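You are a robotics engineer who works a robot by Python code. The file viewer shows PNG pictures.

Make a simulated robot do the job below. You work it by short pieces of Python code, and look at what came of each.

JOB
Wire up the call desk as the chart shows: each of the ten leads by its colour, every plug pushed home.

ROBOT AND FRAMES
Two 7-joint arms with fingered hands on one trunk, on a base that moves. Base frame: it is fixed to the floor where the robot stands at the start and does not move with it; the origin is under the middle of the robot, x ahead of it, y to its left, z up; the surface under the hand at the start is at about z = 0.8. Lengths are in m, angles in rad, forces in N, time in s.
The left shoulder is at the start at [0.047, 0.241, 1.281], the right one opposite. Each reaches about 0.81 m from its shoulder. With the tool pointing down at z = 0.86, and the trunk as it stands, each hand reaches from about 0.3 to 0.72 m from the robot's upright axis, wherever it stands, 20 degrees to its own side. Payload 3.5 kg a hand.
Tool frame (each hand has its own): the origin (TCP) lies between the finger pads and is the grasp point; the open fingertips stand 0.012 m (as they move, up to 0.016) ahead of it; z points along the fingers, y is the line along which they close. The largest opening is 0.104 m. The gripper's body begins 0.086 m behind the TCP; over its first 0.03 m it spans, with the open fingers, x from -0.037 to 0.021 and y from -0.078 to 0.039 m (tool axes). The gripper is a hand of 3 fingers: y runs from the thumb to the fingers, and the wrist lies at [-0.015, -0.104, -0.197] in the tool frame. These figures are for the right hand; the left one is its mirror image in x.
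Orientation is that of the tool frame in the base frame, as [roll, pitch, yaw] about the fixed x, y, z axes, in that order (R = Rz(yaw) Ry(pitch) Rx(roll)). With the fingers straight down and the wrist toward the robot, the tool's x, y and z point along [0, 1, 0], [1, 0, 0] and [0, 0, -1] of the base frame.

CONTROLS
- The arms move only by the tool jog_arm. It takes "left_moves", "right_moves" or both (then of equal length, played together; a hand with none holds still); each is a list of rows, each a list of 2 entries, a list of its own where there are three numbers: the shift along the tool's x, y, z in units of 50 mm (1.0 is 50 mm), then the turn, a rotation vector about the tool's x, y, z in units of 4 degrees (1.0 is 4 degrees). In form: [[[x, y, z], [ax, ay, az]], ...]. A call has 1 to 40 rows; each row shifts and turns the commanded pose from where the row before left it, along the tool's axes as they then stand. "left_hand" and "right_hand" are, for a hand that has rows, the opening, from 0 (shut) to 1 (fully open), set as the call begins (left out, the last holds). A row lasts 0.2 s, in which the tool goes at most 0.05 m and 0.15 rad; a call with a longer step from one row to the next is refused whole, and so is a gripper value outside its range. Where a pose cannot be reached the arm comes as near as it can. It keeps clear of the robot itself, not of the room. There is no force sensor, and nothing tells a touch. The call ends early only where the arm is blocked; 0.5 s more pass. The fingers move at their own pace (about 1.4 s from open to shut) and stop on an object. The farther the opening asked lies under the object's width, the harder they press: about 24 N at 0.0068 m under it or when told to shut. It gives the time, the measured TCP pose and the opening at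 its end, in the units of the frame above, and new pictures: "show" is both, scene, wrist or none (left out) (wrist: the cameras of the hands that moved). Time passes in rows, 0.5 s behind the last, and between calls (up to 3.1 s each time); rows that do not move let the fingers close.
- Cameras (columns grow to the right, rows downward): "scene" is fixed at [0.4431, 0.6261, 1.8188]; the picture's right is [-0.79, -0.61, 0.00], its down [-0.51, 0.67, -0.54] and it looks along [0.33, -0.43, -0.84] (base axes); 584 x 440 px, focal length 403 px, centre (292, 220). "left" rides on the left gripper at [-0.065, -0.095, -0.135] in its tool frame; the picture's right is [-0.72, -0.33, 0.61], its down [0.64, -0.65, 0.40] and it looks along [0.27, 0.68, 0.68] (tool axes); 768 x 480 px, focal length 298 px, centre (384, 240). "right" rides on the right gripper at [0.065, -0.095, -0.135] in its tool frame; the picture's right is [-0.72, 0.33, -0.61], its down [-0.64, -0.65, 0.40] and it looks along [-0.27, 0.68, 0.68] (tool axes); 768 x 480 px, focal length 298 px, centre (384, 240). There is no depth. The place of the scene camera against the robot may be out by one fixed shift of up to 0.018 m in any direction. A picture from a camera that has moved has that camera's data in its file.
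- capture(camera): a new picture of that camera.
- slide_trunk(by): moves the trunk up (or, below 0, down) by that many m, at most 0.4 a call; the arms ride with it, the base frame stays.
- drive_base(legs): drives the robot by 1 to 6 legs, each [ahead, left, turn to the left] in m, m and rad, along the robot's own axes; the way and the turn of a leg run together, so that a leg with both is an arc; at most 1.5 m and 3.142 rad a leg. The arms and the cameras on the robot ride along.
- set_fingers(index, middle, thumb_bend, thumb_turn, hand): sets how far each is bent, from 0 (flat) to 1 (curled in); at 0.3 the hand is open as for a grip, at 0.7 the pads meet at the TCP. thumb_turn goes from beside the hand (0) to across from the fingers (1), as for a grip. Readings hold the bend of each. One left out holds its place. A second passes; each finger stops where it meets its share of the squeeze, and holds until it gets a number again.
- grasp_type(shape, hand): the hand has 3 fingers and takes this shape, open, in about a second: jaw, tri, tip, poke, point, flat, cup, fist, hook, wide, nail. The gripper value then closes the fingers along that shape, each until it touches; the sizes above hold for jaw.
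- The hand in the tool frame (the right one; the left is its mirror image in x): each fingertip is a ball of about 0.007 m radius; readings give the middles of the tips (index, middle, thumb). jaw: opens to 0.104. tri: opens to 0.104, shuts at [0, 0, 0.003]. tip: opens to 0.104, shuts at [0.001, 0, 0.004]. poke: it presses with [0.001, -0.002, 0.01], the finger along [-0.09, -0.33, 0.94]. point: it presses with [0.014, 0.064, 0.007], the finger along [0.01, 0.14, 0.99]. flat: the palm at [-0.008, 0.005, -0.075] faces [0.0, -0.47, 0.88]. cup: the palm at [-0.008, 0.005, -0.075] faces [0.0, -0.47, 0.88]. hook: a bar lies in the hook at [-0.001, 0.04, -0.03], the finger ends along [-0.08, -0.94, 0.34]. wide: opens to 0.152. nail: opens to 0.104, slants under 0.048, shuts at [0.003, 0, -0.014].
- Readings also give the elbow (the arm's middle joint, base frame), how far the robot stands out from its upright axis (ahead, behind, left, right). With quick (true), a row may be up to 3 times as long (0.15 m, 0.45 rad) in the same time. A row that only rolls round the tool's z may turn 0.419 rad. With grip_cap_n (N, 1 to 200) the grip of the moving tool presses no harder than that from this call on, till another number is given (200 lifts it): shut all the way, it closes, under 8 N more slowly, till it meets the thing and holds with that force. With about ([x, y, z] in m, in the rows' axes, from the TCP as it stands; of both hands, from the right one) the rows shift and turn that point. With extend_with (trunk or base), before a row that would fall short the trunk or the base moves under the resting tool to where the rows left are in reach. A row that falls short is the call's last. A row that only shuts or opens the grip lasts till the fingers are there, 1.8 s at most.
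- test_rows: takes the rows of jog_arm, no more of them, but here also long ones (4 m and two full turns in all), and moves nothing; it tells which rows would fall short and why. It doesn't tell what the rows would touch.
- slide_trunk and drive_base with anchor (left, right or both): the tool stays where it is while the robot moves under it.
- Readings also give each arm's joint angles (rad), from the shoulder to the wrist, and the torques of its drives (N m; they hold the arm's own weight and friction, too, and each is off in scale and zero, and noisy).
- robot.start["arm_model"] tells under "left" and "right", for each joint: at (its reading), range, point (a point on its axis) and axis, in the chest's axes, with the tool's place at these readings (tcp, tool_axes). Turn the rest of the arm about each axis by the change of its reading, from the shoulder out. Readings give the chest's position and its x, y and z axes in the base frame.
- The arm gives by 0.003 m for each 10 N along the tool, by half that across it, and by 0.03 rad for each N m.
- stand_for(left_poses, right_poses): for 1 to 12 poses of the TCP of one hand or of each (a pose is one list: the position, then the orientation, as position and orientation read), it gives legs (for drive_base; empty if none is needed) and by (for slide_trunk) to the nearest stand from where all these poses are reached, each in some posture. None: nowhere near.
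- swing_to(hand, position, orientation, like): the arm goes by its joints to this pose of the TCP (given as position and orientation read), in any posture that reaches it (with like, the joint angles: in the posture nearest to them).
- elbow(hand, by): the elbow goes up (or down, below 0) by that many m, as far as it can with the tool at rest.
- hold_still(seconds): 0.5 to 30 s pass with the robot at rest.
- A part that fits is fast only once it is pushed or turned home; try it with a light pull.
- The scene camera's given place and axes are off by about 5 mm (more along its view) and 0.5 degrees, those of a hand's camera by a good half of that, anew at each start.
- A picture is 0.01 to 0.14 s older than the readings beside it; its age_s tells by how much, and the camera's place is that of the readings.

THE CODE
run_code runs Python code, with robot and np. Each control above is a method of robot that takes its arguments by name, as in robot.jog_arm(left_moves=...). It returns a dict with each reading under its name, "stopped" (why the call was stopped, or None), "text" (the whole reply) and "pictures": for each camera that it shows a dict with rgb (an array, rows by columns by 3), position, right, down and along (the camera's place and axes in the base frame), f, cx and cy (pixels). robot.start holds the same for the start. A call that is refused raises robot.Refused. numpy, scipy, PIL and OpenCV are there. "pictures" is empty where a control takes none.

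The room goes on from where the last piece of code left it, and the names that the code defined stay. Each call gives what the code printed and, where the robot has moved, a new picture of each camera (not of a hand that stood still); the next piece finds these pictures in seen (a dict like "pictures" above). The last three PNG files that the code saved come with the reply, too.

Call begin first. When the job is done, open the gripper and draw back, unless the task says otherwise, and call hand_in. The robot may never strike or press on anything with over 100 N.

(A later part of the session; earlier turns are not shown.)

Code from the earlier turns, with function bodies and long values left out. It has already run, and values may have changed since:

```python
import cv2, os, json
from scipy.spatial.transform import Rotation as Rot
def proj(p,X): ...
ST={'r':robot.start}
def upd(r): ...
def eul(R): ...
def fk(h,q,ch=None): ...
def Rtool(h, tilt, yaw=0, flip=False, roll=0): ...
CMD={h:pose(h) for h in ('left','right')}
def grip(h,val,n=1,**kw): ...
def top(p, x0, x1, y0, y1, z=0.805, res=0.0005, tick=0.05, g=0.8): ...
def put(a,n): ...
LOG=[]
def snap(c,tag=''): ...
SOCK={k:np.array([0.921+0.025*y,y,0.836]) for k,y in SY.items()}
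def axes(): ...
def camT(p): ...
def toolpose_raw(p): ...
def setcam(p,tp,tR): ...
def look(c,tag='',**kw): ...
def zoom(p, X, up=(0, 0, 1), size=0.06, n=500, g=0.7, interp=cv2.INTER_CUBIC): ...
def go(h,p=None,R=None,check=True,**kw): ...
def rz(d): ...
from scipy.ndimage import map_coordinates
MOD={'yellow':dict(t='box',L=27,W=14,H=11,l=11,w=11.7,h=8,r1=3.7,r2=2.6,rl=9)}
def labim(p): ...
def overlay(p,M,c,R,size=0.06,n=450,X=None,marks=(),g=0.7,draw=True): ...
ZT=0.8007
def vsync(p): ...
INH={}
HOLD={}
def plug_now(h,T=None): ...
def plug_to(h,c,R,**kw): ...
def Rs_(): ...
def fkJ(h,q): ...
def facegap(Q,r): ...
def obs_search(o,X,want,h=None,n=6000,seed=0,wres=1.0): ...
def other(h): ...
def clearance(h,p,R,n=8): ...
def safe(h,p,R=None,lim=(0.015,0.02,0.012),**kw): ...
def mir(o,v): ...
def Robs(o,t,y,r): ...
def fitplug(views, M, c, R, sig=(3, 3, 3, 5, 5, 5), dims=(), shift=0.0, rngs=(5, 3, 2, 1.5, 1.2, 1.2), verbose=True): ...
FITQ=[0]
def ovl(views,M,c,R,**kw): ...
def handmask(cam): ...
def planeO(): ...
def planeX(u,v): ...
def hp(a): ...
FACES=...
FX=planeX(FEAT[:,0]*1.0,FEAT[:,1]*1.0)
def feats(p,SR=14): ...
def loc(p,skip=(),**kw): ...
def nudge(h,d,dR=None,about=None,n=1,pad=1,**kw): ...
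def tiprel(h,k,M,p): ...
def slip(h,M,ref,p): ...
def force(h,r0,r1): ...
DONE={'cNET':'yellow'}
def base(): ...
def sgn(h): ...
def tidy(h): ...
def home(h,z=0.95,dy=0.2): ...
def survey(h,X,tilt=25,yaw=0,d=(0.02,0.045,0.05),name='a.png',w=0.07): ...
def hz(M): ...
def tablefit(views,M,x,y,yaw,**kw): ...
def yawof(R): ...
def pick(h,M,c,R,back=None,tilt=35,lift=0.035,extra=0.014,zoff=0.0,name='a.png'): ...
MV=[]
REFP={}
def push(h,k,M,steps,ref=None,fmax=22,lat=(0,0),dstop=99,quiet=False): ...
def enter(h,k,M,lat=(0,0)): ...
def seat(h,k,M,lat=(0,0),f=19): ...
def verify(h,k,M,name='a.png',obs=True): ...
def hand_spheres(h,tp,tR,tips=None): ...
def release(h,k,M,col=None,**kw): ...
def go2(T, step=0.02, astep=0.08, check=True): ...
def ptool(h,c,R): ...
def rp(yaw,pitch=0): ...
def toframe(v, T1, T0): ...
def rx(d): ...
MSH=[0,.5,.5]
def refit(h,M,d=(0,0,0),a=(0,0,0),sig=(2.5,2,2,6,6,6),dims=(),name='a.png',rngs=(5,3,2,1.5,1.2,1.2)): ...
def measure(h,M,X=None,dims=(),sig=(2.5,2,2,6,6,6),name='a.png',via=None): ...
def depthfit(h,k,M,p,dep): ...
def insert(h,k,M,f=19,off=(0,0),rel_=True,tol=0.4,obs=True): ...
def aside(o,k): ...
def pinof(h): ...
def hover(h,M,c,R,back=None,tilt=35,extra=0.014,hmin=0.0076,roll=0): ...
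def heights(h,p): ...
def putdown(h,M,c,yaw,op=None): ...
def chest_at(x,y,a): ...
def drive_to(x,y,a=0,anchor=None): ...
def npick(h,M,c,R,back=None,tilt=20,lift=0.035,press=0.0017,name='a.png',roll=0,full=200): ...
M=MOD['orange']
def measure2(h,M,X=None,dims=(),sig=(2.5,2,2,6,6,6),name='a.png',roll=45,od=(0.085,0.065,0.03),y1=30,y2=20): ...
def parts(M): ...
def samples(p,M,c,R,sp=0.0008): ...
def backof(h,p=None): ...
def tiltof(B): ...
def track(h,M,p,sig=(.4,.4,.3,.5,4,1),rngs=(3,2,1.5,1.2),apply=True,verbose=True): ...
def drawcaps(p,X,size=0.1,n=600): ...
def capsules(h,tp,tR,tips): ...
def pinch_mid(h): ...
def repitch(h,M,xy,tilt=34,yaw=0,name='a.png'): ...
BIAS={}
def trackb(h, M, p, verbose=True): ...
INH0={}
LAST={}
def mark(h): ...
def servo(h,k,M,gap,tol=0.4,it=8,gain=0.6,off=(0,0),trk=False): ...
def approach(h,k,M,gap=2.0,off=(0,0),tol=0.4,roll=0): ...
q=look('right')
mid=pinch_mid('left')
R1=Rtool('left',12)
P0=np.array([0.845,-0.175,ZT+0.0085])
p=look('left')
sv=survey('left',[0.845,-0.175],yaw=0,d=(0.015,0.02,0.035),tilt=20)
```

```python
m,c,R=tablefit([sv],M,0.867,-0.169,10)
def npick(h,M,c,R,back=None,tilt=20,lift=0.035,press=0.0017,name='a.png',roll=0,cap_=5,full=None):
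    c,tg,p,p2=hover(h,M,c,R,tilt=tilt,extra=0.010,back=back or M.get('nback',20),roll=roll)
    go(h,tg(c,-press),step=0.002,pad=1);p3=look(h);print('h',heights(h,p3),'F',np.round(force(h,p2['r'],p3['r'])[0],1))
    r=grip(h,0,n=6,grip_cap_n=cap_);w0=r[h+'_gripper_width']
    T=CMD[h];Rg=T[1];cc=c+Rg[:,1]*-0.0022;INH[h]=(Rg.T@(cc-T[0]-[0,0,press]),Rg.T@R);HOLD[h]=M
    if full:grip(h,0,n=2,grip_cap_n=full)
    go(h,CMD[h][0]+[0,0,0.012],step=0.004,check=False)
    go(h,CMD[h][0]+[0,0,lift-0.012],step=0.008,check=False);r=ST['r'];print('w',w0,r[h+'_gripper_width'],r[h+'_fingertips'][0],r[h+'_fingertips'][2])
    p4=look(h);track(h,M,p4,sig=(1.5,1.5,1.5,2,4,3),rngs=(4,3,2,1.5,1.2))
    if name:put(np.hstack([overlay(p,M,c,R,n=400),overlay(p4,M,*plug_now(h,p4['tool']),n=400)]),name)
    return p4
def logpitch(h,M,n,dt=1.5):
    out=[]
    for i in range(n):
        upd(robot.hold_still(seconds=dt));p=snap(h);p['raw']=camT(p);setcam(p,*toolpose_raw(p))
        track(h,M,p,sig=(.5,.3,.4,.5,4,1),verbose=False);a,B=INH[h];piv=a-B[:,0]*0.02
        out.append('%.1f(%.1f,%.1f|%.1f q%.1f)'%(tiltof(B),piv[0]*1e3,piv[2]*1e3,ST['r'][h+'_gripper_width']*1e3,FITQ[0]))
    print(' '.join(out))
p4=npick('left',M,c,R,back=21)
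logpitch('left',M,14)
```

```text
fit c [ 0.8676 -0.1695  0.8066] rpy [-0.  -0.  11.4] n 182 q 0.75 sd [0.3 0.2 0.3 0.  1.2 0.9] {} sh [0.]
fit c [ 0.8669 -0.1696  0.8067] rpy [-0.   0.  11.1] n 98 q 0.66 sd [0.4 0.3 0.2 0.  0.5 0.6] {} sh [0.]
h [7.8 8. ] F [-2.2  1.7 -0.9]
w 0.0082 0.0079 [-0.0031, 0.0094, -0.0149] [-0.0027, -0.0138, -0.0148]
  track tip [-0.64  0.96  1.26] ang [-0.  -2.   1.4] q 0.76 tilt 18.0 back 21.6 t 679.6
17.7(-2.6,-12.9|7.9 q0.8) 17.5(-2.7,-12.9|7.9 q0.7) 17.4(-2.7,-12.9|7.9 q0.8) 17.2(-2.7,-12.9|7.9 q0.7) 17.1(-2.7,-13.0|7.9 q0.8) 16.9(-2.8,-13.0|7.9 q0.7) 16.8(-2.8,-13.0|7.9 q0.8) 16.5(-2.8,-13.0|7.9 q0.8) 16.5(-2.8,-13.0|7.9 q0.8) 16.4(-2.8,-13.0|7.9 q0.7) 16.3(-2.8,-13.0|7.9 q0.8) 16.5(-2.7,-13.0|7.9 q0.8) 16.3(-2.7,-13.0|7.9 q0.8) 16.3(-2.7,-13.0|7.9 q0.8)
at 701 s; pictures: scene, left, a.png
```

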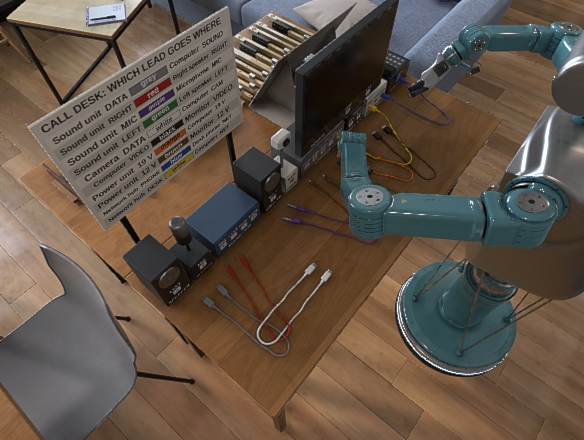

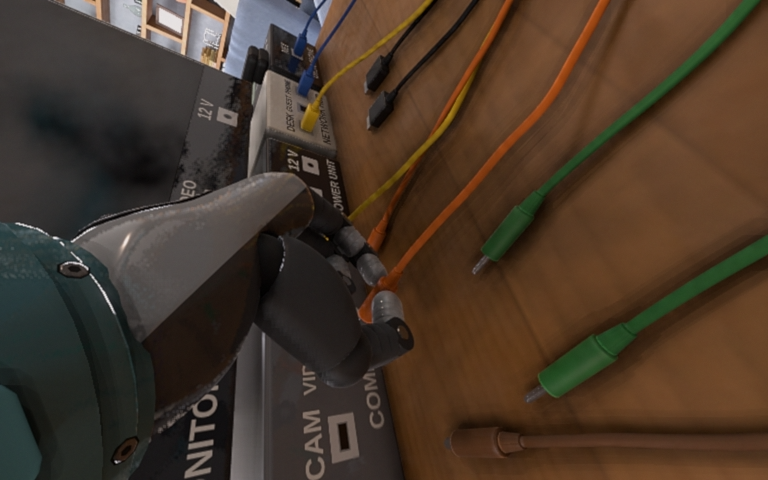

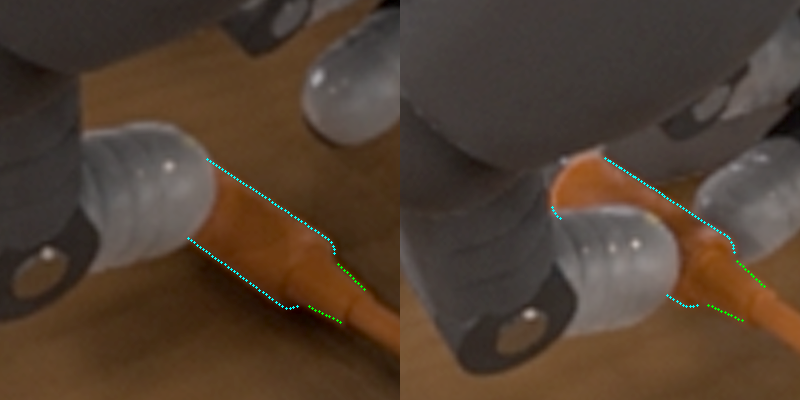

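```python
plug_to('left',[0.85,-0.17,0.865],rz(0),step=0.015)
m,c,R=measure2('left',M,X=[0.75,-0.21,0.875],name='b.png')
safe('right',[0.78,-0.42,0.93],Robs('right',40,-10,0))
p,sl=approach('left','c19',M,off=(0,0.1),gap=2.5)
put(ovl([p],M,*plug_now('left',p['tool']),marks=[SOCK['c19']]),'a.png')
```

```text
slip (array([-0.3906, -0.944 ]), np.float32(0.71447533))
nk [23, 47, 47, 26]
fit c [ 0.7484 -0.2119  0.8727] rpy [  0.    2.  -31.3] n 292 q 0.69 sd [0.3 0.2 0.2 0.  0.3 0.3] {} sh [0.  0.2 0.3]
in hand (roll,pitch,yaw vs tilt 35): [ -0.8 -16.7   2.2] [16.8 -2.6 -5. ]
track [array([-0.6, -0.5,  4.5]), array([ 0. , -8.4, -0.8]), np.float64(0.5)]
hand gap at home 1.3 -25.5 tilt 9.9
q [1.484, 0.298, -1.497, 0.927, 1.915, -0.972, -1.239]
  servo [-3.42 -0.19  0.03] [-0.6  0.2] 13 sd 0.09 in hand [-0.6 -0.2  5.2] q 0.80
at 717 s; pictures: scene, right, left, b.png, a.png
```

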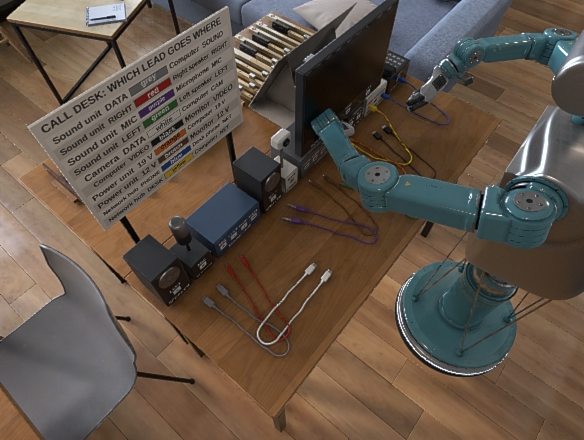

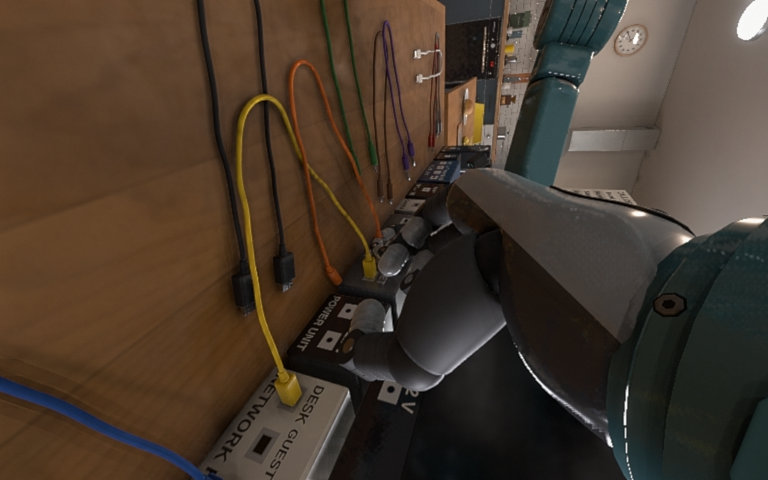

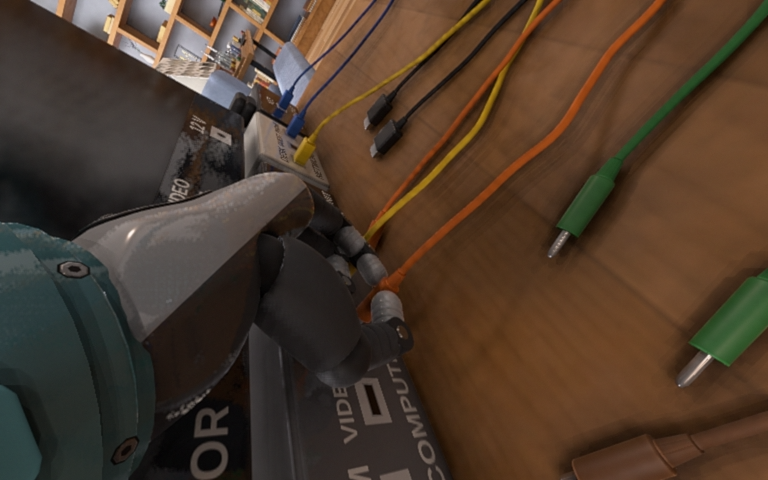

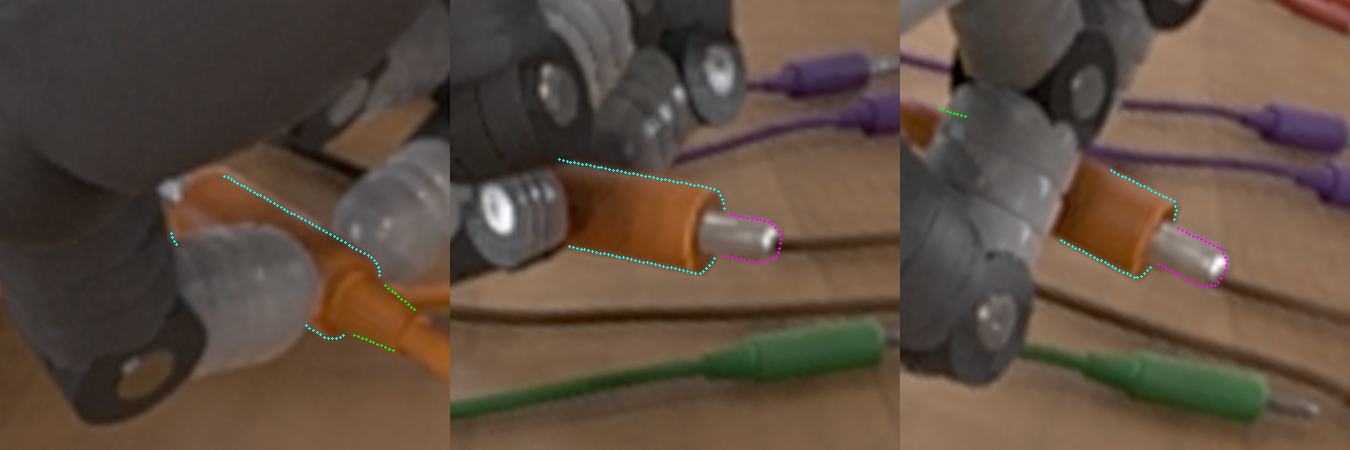

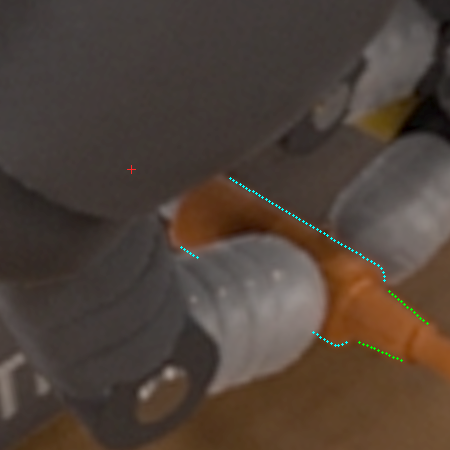

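```python
h='left';c,R=plug_now(h);tip=c+R[:,0]*M['l']*1e-3
nudge(h,[0,0,0],dR=Rs_()@rp(0,-7)@Rs_().T,about=tip,n=3)
safe('right',[0.865,-0.36,1.0],Robs('right',65,-35,-25),lim=(0.015,0.02,0.012))
ph=look(h);print(trackb(h,M,ph),tiprel(h,'c19',M,ph));po=look('right');po['other']=ph['tool']
_,_,pts=fk(h,ph['r'][h+'_joint angles']);W=pts[5];print(W,po['position'],po['nk'])
z=zoom(po,W+[0.02,0,-0.07],size=0.34,n=700);im=z['rgb'].copy()
for yy,col in((W[1],(255,0,0)),(W[1]-0.04,(255,255,0))):
    a,b_=[proj(z,[0.918+0.0193*yy,yy,zz]) for zz in(0.85,1.15)];cv2.line(im,tuple(map(int,a)),tuple(map(int,b_)),col,1)
put(im,'a.png')
```

```text
(array([-0.7144, -0.1351,  5.0676]), array([-0.0162, -9.4925, -0.093 ]), np.float64(0.7830824098160644)) (array([-2.3462,  0.1683,  0.1531]), array([ 0.1316, -7.1723,  0.2959]))
[ 0.8533 -0.0943  1.0209] [ 0.7902 -0.52    0.9603] 31
at 720 s; pictures: scene, right, left, a.png
```

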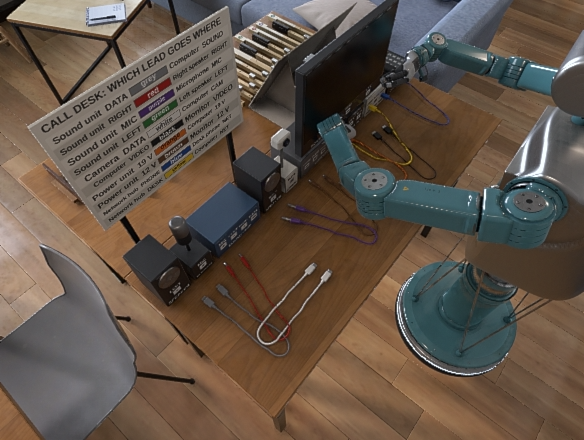

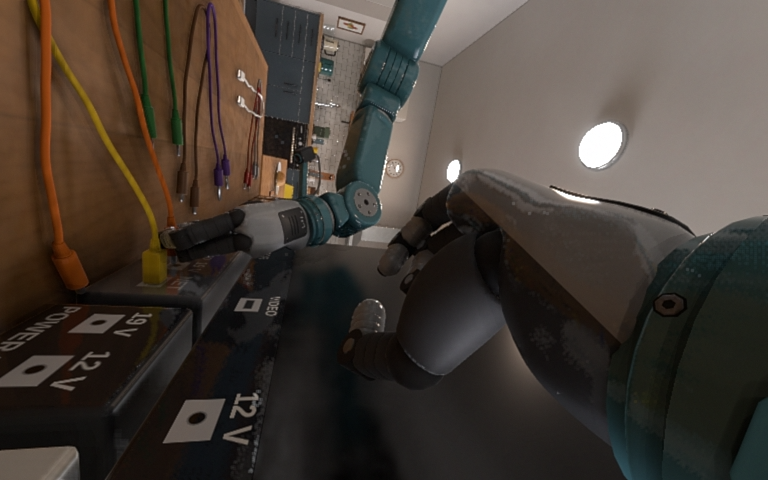

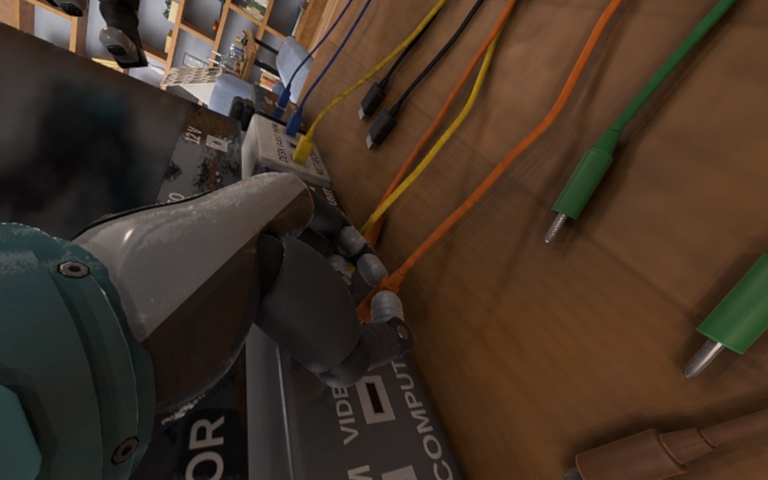

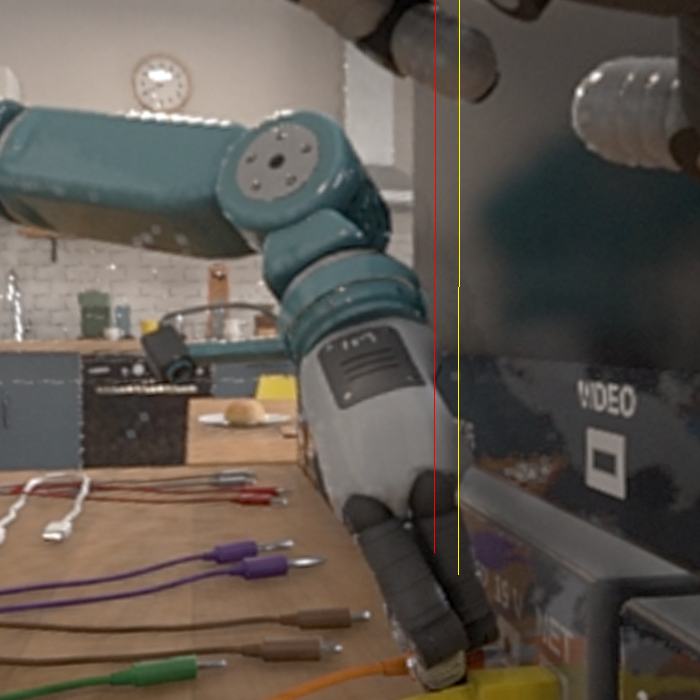

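```python
def devres(p):
    F=p['F'];X=FX[F[:,0].astype(int)];e=np.linalg.norm(p['res'],axis=1);out={}
    for x,v in zip(X,e):
        n='mon' if x[2]>0.9 else ['spkL','mic','su','spkR','cam','comp','pow','hub','phone'][int(np.argmin([max(x[1]-a,b-x[1],0) for a,b,_ in FACES]))]
        out.setdefault(n,[]).append(v)
    return {k:(len(v),round(float(np.median(v)),2)) for k,v in out.items()}
print(devres(po));print('force at 9 deg vs now',np.round(force('left',ph['r'],REFP['left']['r'])[0],1))
def enter2(h,k,M,ref,dmax=5.5,fmax=4.5,lat=(0,0.1),step=1.3):
    ex,ey,ez=axes();d,e=tiprel(h,k,M,ref);rise=-np.radians(e[1])*(backof(h,ref)+M['l']-4);cmd=d[0];dep=d[0]
    for i in range(16):
        z=lat[1]+rise*np.clip((dep+step-1.5)/4.5,0,1);er=np.clip((np.array([lat[0],z])-d[1:])*0.7,-1,1.3)
        nudge(h,(ex*step+ey*er[0]+ez*er[1])*1e-3);cmd+=step
        p=look(h);d,e=tiprel(h,k,M,p);keep=INH[h];t=track(h,M,p,sig=(1.5,.5,.5,.5,4,2),verbose=False,rngs=(4,3,2,1.5,1.2));q=FITQ[0]
        d2,e2=tiprel(h,k,M,p);INH[h]=keep;F=Rs_().T@force(h,ref['r'],p['r'])[0];dep=d2[0] if q>0.35 else d[0]
        print('cmd %.1f'%cmd,'tool',np.round(d,1),'plug',np.round(d2,1),np.round(e2[1:],1),'q %.2f'%q,'F',np.round(F,1),'w',ST['r'][h+'_gripper_width'])
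        if q<0.3 or F[0]>fmax or d[0]-dep>2.2 or dep>dmax or d[0]>dmax+1.5:break
    return p,dep,F
p,dep,F=enter2('left','c19',M,ph)
put(ovl([p],M,*plug_now('left',p['tool']),marks=[SOCK['c19']]),'a.png')
```

```text
{'mon': (13, 0.11), 'pow': (21, 0.17), 'comp': (1, 0.17)}
force at 9 deg vs now [-1.   0.2 -0. ]
cmd -1.0 tool [-1.5 -0.4 -0.1] plug [-1.6 -0.2 -0.2] [-7.1  0.5] q 0.78 F [-0.3  0.3  0.2] w 0.0079
cmd 0.3 tool [-0.9  0.2 -0.1] plug [-0.9  0.3 -0.1] [-7.2  0.5] q 0.78 F [ 0.4 -0.3 -0. ] w 0.0079
cmd 1.6 tool [-0.5 -0.2 -0. ] plug [-0.3 -0.3  1.5] [-10.3  -0.7] q 0.79 F [ 2.7 -0.7  0.1] w 0.0064
cmd 2.9 tool [ 0.8  0.3 -0.2] plug [0.3 0.4 1.1] [-10.2  -0.5] q 0.79 F [ 3.8 -1.7 -0.5] w 0.0063
cmd 4.2 tool [ 1.  -0.3 -0.1] plug [0.2 0.1 0.9] [-10.3  -0.8] q 0.77 F [ 7.8 -3.  -1.1] w 0.0058
at 723 s; pictures: scene, left, a.png
```

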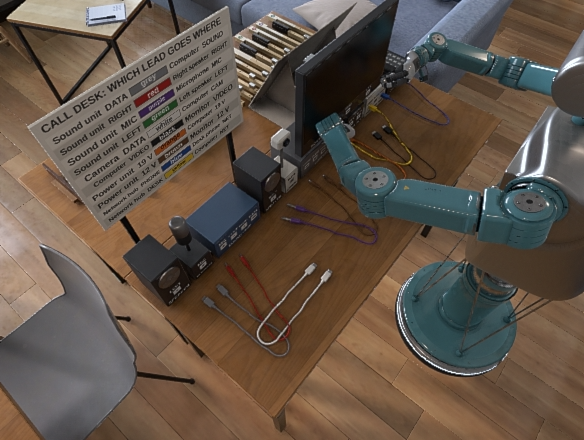

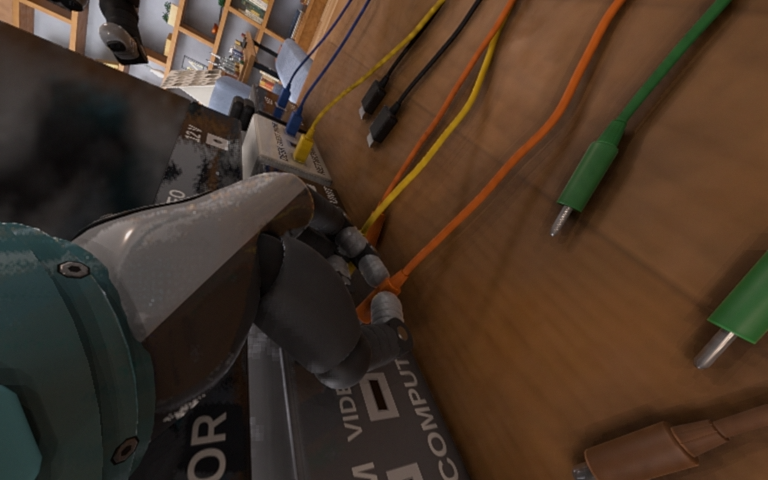

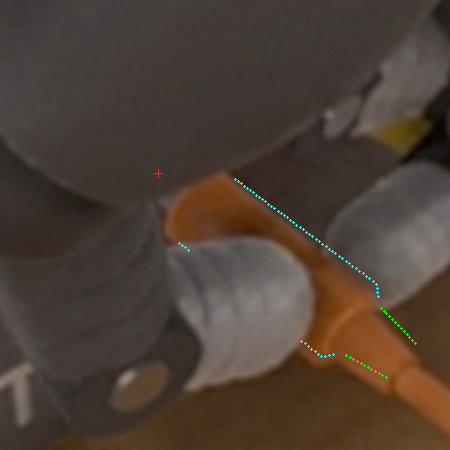

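```python
def plug_pts(k,M,gap=0):
    c=SOCK[k]-axes()[0]*gap*1e-3;ex,ey,ez=axes();W=M['W']/2;H=M.get('H',M['W'])/2;pts=[]
    for x in np.linspace(0,M['L'],8):
        for a in np.linspace(0,2*np.pi,16,endpoint=False):
            y,z=np.cos(a),np.sin(a)
            if M['t']=='box':s=1/max(abs(y),abs(z));y*=s;z*=s
            pts.append(c+(-ex*x+ey*y*W+ez*z*H)*1e-3)
    for x in np.linspace(M['L'],M['L']+20,6):
        for a in np.linspace(0,2*np.pi,8,endpoint=False):pts.append(c+(-ex*x+ey*np.cos(a)*3.3+ez*np.sin(a)*3.3)*1e-3)
    return np.array(pts)
def nbgap(h,T,skip=None,openby=0):
    tips=np.array(ST['r'][h+'_fingertips'],float);tips[0,1]+=openby;tips[2,1]-=openby;g={}
    for k,col in DONE.items():
        if k==skip or np.linalg.norm(SOCK[k]-T[0])>0.13:continue
        X=plug_pts(k,MOD[col]);m=9
        for a,b,r in capsules(h,*T,tips):
            t=np.clip((X-a)@(b-a)/((b-a)@(b-a)),0,1);m=min(m,np.linalg.norm(X-a-t[:,None]*(b-a),axis=1).min()-r)
        g[k]=round(float(m*1e3),1)
    return g
print('now',nbgap('left',p['tool']))
nudge('left',-axes()[0]*0.010,n=3);p=look('left');vsync(p);track('left',M,p,sig=(1.5,.5,.5,.5,4,2));print(tiprel('left','c19',M,p),ST['r']['left_gripper_width'])
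def target(h,k,M,gap,roll=0,tmin=16,dy=0,dz=0):
    a,B=INH[h];up=max(0,tmin-tiltof(B));R=Rs_()@rx(roll)@rp(0,-up);ex,ey,ez=axes()
    tip=SOCK[k]+(-ex*gap+ey*dy+ez*dz)*1e-3
    return tip-R[:,0]*M['l']*1e-3,R
for ro in(0,-15,-22,-30):
    print(ro,nbgap('left',ptool('left',*target('left','c19',M,-5,ro)),openby=0.003))
```

```text
now {'cNET': 2.0}
  track tip [-0.15 -0.03  2.15] ang [ 0.1 -5.  -1.2] q 0.80 tilt 3.8 back 20.7 t 724.4
(array([-6.1259, -0.4858,  3.0274]), array([  0.3613, -12.1971,  -1.01  ])) 0.0056
0 {'cNET': -3.7}
-15 {'cNET': 1.5}
-22 {'cNET': 3.5}
-30 {'cNET': 6.2}
at 724 s; pictures: scene, left
```

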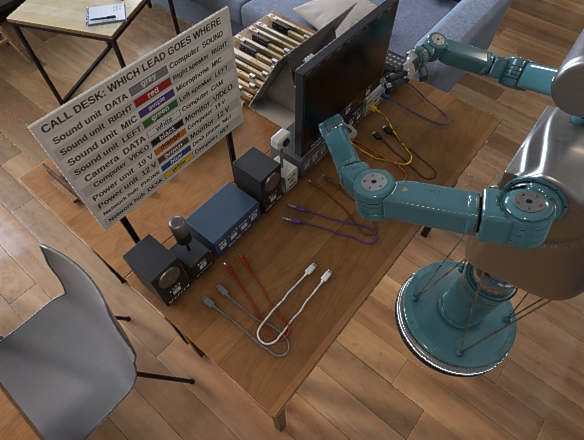

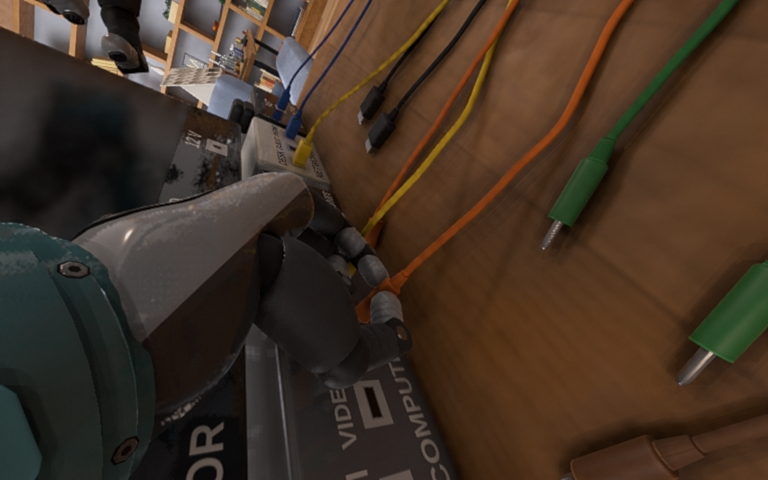

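```python
def laydown(h,xy,yaw=0,tilt=20,op=0.21):
    mid=pinch_mid(h);R1=Rtool(h,tilt,yaw=yaw);P0=np.array([xy[0],xy[1],ZT+0.0088])
    safe(h,P0+[0,0,0.045]-R1@mid,R1,step=0.02,lim=(0.0,0.01,0.01));p=look(h)
    if p['nk']>=8:vsync(p)
    go(h,P0-R1@mid,R1,step=0.006,pad=1);HOLD.pop(h,None);grip(h,op,n=4,grip_cap_n=200)
    go(h,CMD[h][0]+[0,0,0.04],step=0.01,check=False)
def findplug(p,M,x,y,yaw,rx_=0.012,ry=0.02,ra=25,col=None):
    # coarse search for the outline on the desk, then the fine fit
    lab=labim(p);best=[]
    v=parts(M)[0];G=np.stack(np.meshgrid(np.linspace(-M['L']+2,-2,7),[-.3*M['W'],0,.3*M['W']]),-1).reshape(-1,2)*1e-3
    ring=np.array([[a,s*(M['W']/2+5+M.get('H',M['W'])*.35)] for a in np.linspace(-M['L']+2,-2,5) for s in(-1,1)]+[[5,M['W']*.5],[5,-M['W']*.5],[-M['L']-6,M['W']*.5+4],[-M['L']-6,-M['W']*.5-4]])*1e-3
    XY=np.stack(np.meshgrid(np.arange(-rx_,rx_+1e-4,.0015),np.arange(-ry,ry+1e-4,.0015)),-1).reshape(-1,2)@rz(yaw)[:2,:2].T+[x,y]
    for a in np.arange(-ra,ra+1,5)+yaw:
        A=rz(a)[:2,:2]
        def smp(g):
            X=np.concatenate([XY[:,None]+(g@A.T)[None],np.full((len(XY),len(g),1),ZT+hz(M))],2);u=proj(p,X)-.5
            return np.stack([map_coordinates(lab[...,c],[u[...,1],u[...,0]],order=1) for c in range(3)],-1)*[0.5,1,1]
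        I,O=smp(G),smp(ring);mi=I.mean(1,keepdims=True)
        s=np.minimum(np.linalg.norm(O-mi,axis=2),25).mean(1)-np.linalg.norm(I-mi,axis=2).mean(1)*1.2
        j=s.argmax();best.append((s[j],XY[j],a))
    s,xy,a=max(best,key=lambda z:z[0]);print('coarse',np.round(xy,4),a,'%.1f'%s)
    m,c,R=tablefit([p],M,*xy,a,verbose=False);return tablefit([p],M,*c[:2],yawof(R))
safe('right',[0.78,-0.42,0.95],Robs('right',40,-10,0))
go('left',CMD['left'][0]+[-0.03,0.005,0.008],step=0.01,check=False)
laydown('left',(0.845,-0.172))
sv=survey('left',[0.845,-0.172],yaw=0,d=(0.015,0.02,0.035),tilt=22,name=None)
m,c,R=findplug(sv,M,0.866,-0.17,5);put(ovl([sv],M,c,R,n=300),'b.png')
if FITQ[0]>0.5:
    p4=npick('left',M,c,R,back=20,tilt=28,cap_=5,full=7.5)
    logpitch('left',M,10)
```

```text
survey nk 14 sd 0.11
coarse [ 0.8674 -0.1689] 5 21.5
fit c [ 0.8664 -0.1703  0.8066] rpy [-0.  -0.1  5.1] n 170 q 0.74 sd [0.3 0.2 0.3 0.  1.2 0.9] {} sh [0.]
fit c [ 0.8653 -0.1701  0.8067] rpy [-0.  -0.   5.4] n 99 q 0.66 sd [0.5 0.3 0.2 0.  0.5 0.6] {} sh [0.]
h [6.8 8.8] F [-2.2  2.1 -1.7]
w 0.0083 0.0068 [-0.0042, 0.0088, -0.0142] [-0.0027, -0.0131, -0.0148]
  track tip [0.11 0.22 0.92] ang [ 0.  -2.8 -0. ] q 0.74 tilt 25.2 back 20.9 t 743.2
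24.8(-3.3,-12.3|6.8 q0.7) 24.7(-3.3,-11.7|7.3 q0.7) 24.6(-3.3,-11.7|7.3 q0.7) 24.6(-3.3,-11.6|7.3 q0.7) 24.6(-3.2,-11.7|7.3 q0.8) 22.6(-3.4,-11.6|6.3 q0.8) 22.0(-3.5,-11.6|6.4 q0.8) 22.0(-3.5,-11.6|6.4 q0.8) 21.9(-3.5,-11.6|6.4 q0.8) 21.8(-3.5,-11.6|6.4 q0.8)
at 758 s; pictures: scene, right, left, b.png, a.png
```

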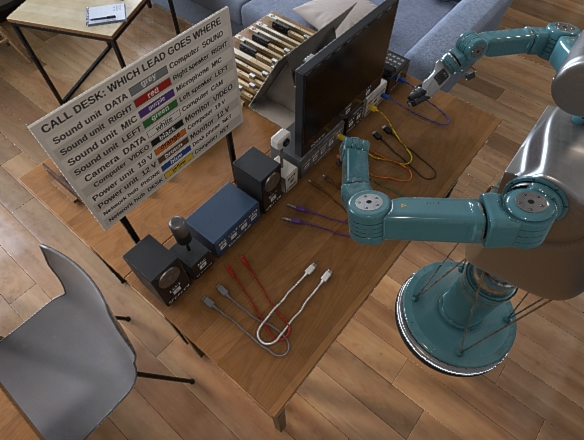

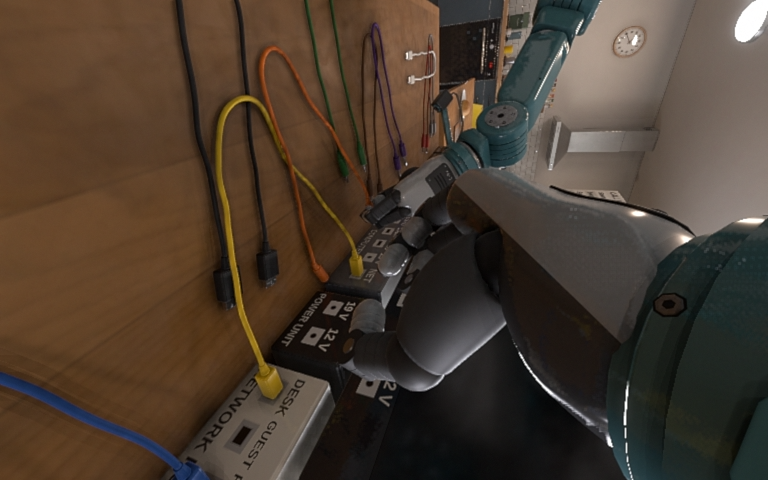

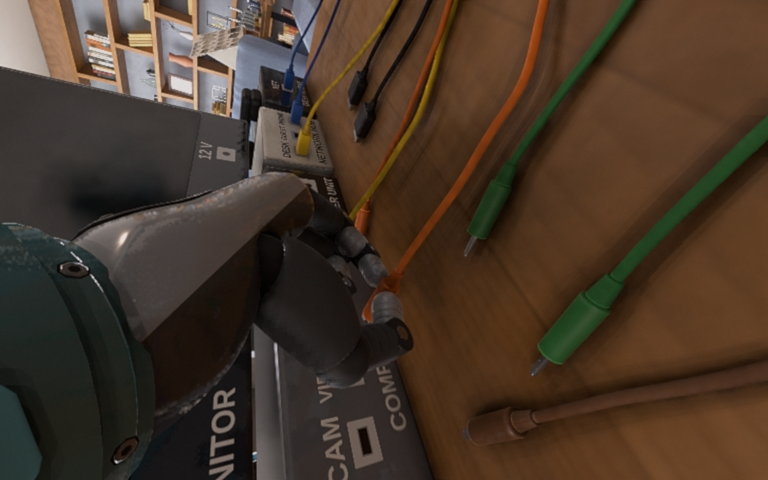

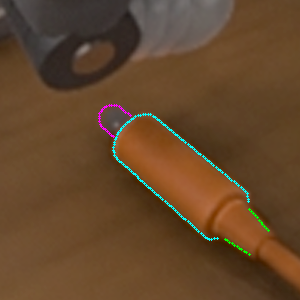

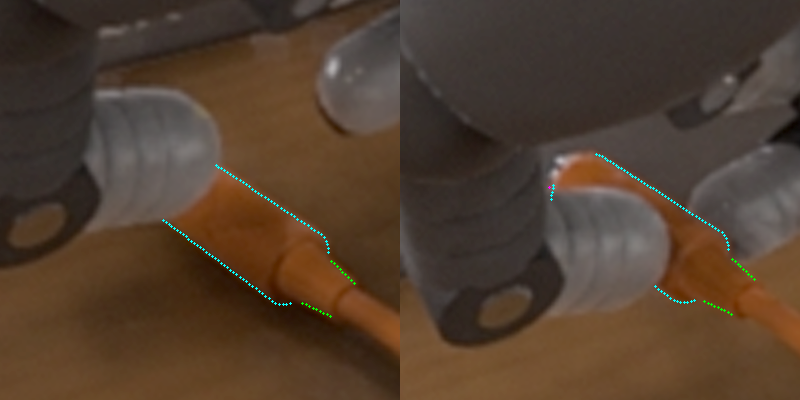

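```python
def setpitch(h,base_,ang,o):
    piv=base_[0]-base_[1][:,0]*o;B=base_[1]@Rot.from_euler('y',ang).as_matrix();INH[h]=(piv+B[:,0]*o,B)
def rtrack(h,M,p,sig=(.5,.4,.4,.5,4,1)):
    cur=INH[h];o=backof(h,p)*1e-3;best=None
    for a in(0,-5,5,-10,-16,10):
        setpitch(h,cur,np.radians(a),o);track(h,M,p,sig=sig,verbose=False);q=FITQ[0]
        if best is None or q>best[0]+0.03:best=(q,INH[h])
        if q>0.62:break
    INH[h]=best[1] if best[0]>0.35 else cur;FITQ[0]=best[0];return best[0]
def trackb(h,M,p):
    base_=INH0[h]
    if BIAS.get(h) is None:
        INH[h]=base_;track(h,M,MV[0],sig=(.5,.4,.4,.5,4,1),verbose=False);BIAS[h]=(base_[0]-INH[h][0],base_[1]@INH[h][1].T)
    setpitch(h,base_,LAST.get(h) or 0,backof(h,MV[0])*1e-3);q=rtrack(h,M,p)
    INH[h]=(INH[h][0]+BIAS[h][0],BIAS[h][1]@INH[h][1]);e=eul(base_[1].T@INH[h][1]);LAST[h]=e[1]
    d=base_[1].T@(INH[h][0]+INH[h][1][:,0]*M['l']*1e-3-base_[0]-base_[1][:,0]*M['l']*1e-3)*1e3
    if q<0.4:put(ovl([p],M,*plug_now(h,p['tool'])),'c.png');raise RuntimeError('lost the plug in the picture, q %.2f'%q)
    return d,np.degrees(e),q
def unroll(h):
    a,B=INH[h];x=B[:,0];y=np.array([0,-sgn(h),0.]);y=y-x*(y@x);y/=np.linalg.norm(y);INH[h]=(a,np.stack([x,y,np.cross(x,y)],1))
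def measure3(h,M,X=None,dims=(),sig=(2,1.5,1.5,6,4,4),name='a.png',yaw=22):
    o=other(h);b=base();s=sgn(o)
    if X is None:X=[0.745+0.0193*(b[1]+0.4),b[1]+s*0.04,0.86]
    if M['t']!='box':unroll(h)
    safe(h,*ptool(h,X,rp(s*yaw,-max(0,33-tiltof(INH[h][1])))),step=0.015,astep=0.06,lim=(0.0,0.012,0.012),pad=1)
    ph=look(h);print('q %.2f'%rtrack(h,M,ph),'tilt %.1f'%tiltof(INH[h][1]))
    if ph['nk']>=8:vsync(ph)
    X=plug_now(h)[0]
    safe(o,X+mir(o,[0.10,0.05,0.04]),Robs(o,42,-12,-12),lim=(0.012,0.018,0.008))
    safe(o,X+mir(o,[0.108,-0.004,0.012]),Robs(o,42,-12,-10),pad=2,lim=(0.012,0.015,0.005));v1=look(o);v1['other']=ph['tool']
    safe(o,X+mir(o,[0.105,-0.068,0.022]),Robs(o,27,-20,5),pad=2,lim=(0.010,0.015,0.005));v2=look(o);v2['other']=ph['tool']
    ph2=snap(h);ph2['raw']=camT(ph2);setcam(ph2,*ph['tool']);ph2['other']=v2['tool'];ph2['nk']=ph['nk']
    V=[ph2,v1,v2];print('nk',[p['nk'] for p in V],'slip',np.round(slip(h,M,ph,ph2)[0],2));MV[:]=V
    MSH[:]=[0]+[0.45 if (p['nk']>=8 and ph['nk']>=8) else 0.9 for p in V[1:]]
    safe(o,X+mir(o,[0.10,0.03,0.05]),Robs(o,40,-12,0),lim=(0.010,0.015,0.005))
    safe(o,[0.79,X[1]+s*0.19,0.935],Robs(o,45,-15,-10),lim=(0.012,0.018,0.008))
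    return refit(h,M,sig=sig,dims=dims,name=name)
def approach2(h,k,M,roll=0,gap=2.5,off=(0,0.1),tol=0.4,tmin=16.5):
    if M['t']!='box':unroll(h)
    mark(h)
    plug_to(h,*target(h,k,M,32,roll,tmin+4,dz=6),step=0.015,astep=0.06,pad=1);tidy(h)
    for g in(9,gap+0.5):
        p=look(h);t=trackb(h,M,p)
        if p['nk']>=8:vsync(p)
        plug_to(h,*target(h,k,M,g,roll,tmin,*off),step=0.006,astep=0.05,pad=1)
    print('tilt %.1f'%tiltof(INH[h][1]),'neighbours',nbgap(h,ptool(h,*target(h,k,M,-5,roll,tmin)),openby=0.003),'q',ST['r'][h+'_joint angles'])
    for i in range(8):
        p=look(h);t=trackb(h,M,p);d,e=tiprel(h,k,M,p);print('  servo',np.round(d,2),np.round(e[1:],1),p['nk'],'in hand',np.round(t[0],1),'q %.2f'%t[2])
        er=np.array([-gap,*off])-d
        if (abs(er[1:]).max()<tol and abs(er[0])<1.3) or i==7:break
        er[0]=0.3 if 0<er[0]<1.3 else (0 if abs(er[0])<1.3 else er[0])
        nudge(h,Rs_()@er*(0.6 if abs(er).max()<2 else 0.85)*1e-3)
    REFP[h]=p;return p
def enter2(h,k,M,ref=None,dmax=5.5,fmax=5.5,lat=(0,0.1),step=1.3,n=18):
    ref=ref or REFP[h];ex,ey,ez=axes();d,e=tiprel(h,k,M,ref);ax=Rs_().T@plug_now(h,ref['tool'])[1][:,0];rise=ax[1:]*(backof(h,ref)+M['l']-4)
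    d=tiprel(h,k,M,[q for q in LOG if q['cam']==h][-1])[0];cmd=dep=d[0];keep=INH[h];cur=keep
    for i in range(n):
        er=np.clip((np.array(lat)+rise*np.clip((dep+step-1.5)/4.5,0,1)-d[1:])*0.6,-1.2,1.2)
        nudge(h,(ex*step+ey*er[0]+ez*er[1])*1e-3);cmd+=step
        p=look(h);d,e=tiprel(h,k,M,p);INH[h]=cur;q=rtrack(h,M,p,sig=(1.0,.5,.5,.5,4,2));cur=INH[h]
        INH[h]=(cur[0]+BIAS[h][0],BIAS[h][1]@cur[1]);d2,e2=tiprel(h,k,M,p);INH[h]=keep;F=Rs_().T@force(h,ref['r'],p['r'])[0];dep=d2[0] if q>0.35 else d[0]
        print('cmd %.1f'%cmd,'tool',np.round(d,1),'plug',np.round(d2,1),np.round(e2[1:],1),'q %.2f'%q,'F',np.round(F,1),'w',ST['r'][h+'_gripper_width'])
        if q<0.3 or F[0]>fmax or d[0]-dep>2.5 or dep>dmax or d[0]>dmax+1.2:break
    CUR[h]=cur;return p,dep,F
CUR={}
grip('left',0,n=1,grip_cap_n=5)
go('left',CMD['left'][0]+[-0.02,0,0.02],step=0.01)
m,c,R=measure3('left',M,X=[0.75,-0.27,0.868],name='b.png')
p=approach2('left','c19',M,roll=-25)
put(ovl([p],M,*plug_now('left',p['tool']),marks=[SOCK['c19']]),'a.png')
```

```text
q 0.64 tilt 24.7
nk [33, 38, 11] slip [ 0.97 -0.3 ]
fit c [ 0.7512 -0.2718  0.868 ] rpy [  0.4 -11.2 -25.3] n 480 q 0.69 sd [0.3 0.2 0.2 0.  0.2 0.2] {} sh [0.  0.  0.4]
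in hand (roll,pitch,yaw vs tilt 35): [  0.5 -13.1  -2.4] [16.3 -1.1 -3.1]
tilt 20.6 neighbours {'cNET': 9.3} q [1.232, 0.483, -1.276, 1.108, 2.213, -0.681, -1.611]
  servo [-2.6  -0.57  0.28] [-0.2  0.2] 23 in hand [-0.6  0.2  0.6] q 0.67
  servo [-3.15  0.24  0.51] [-0.4  0.4] 25 in hand [-0.6  0.3  0.7] q 0.70
  servo [-3.29  0.11  0.29] [-0.4  0. ] 25 in hand [-0.6  0.1  0.5] q 0.73
at 776 s; pictures: scene, right, left, b.png, a.png
```

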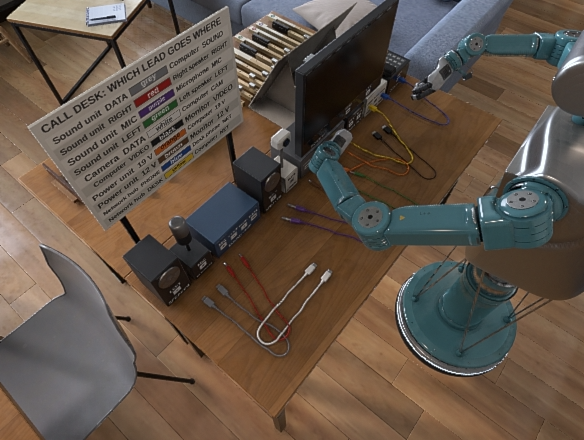

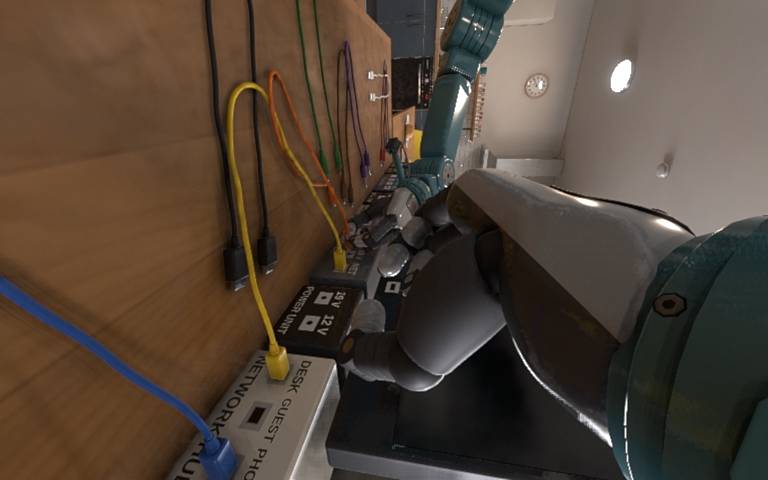

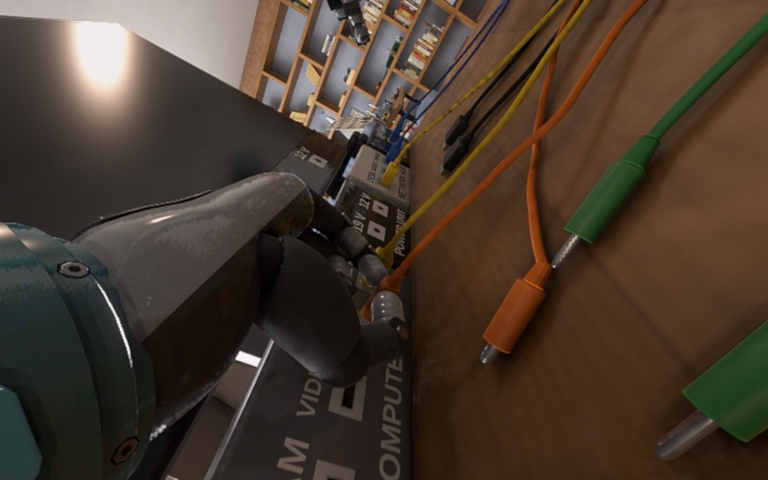

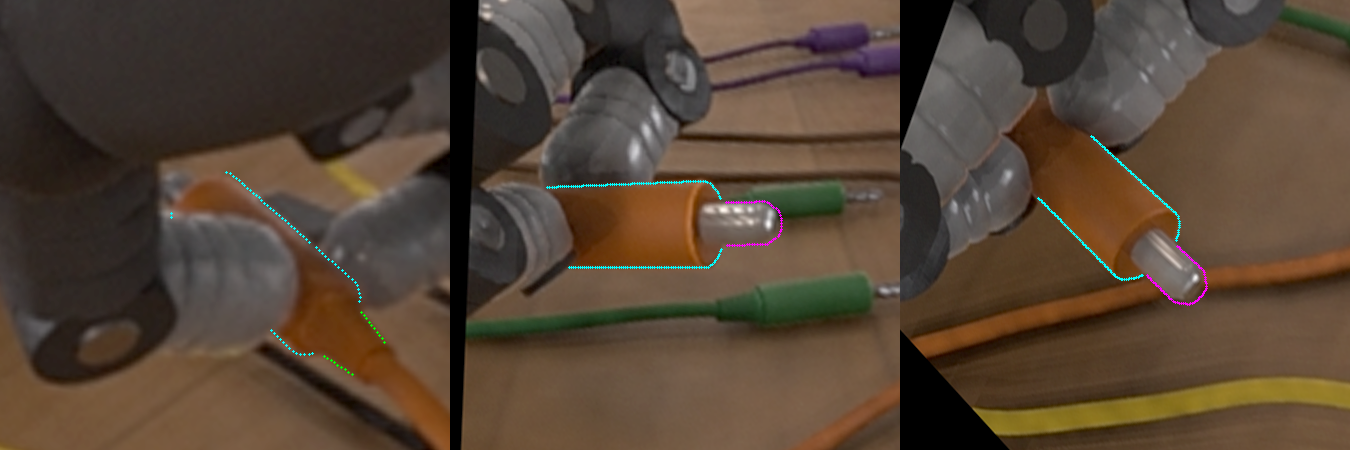

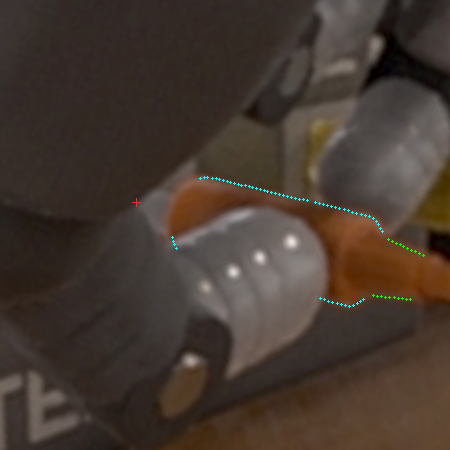

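```python
p,dep,F=enter2('left','c19',M,dmax=6)
INHs=INH['left'];INH['left']=CUR['left'];put(ovl([p],M,*plug_now('left',p['tool']),marks=[SOCK['c19']]),'a.png');INH['left']=INHs
```

```text
cmd -2.0 tool [-1.8 -0.   0.1] plug [-2.1  0.4  0.3] [-0.6  0.6] q 0.75 F [ 0.4 -0.4 -0.1] w 0.0063
cmd -0.7 tool [-0.5 -0.2  0.3] plug [-0.8  0.5  0.5] [-0.7  1. ] q 0.79 F [ 0.4 -0.5 -0. ] w 0.0063
cmd 0.6 tool [ 0.9 -0.  -0.2] plug [0.2 1.4 1.1] [-3.1  2. ] q 0.80 F [-0.5  1.1  0.5] w 0.0063
cmd 1.9 tool [ 2.3 -0.4 -0.2] plug [0.3 1.4 1.1] [-4.2  2.6] q 0.78 F [ 2.1 -0.6 -0.2] w 0.0063
cmd 3.2 tool [ 3.7  0.6 -0. ] plug [-0.2  1.9  1.4] [-6.9  1.5] q 0.75 F [1.3 0.  0. ] w 0.0063
at 779 s; pictures: scene, left, a.png
```

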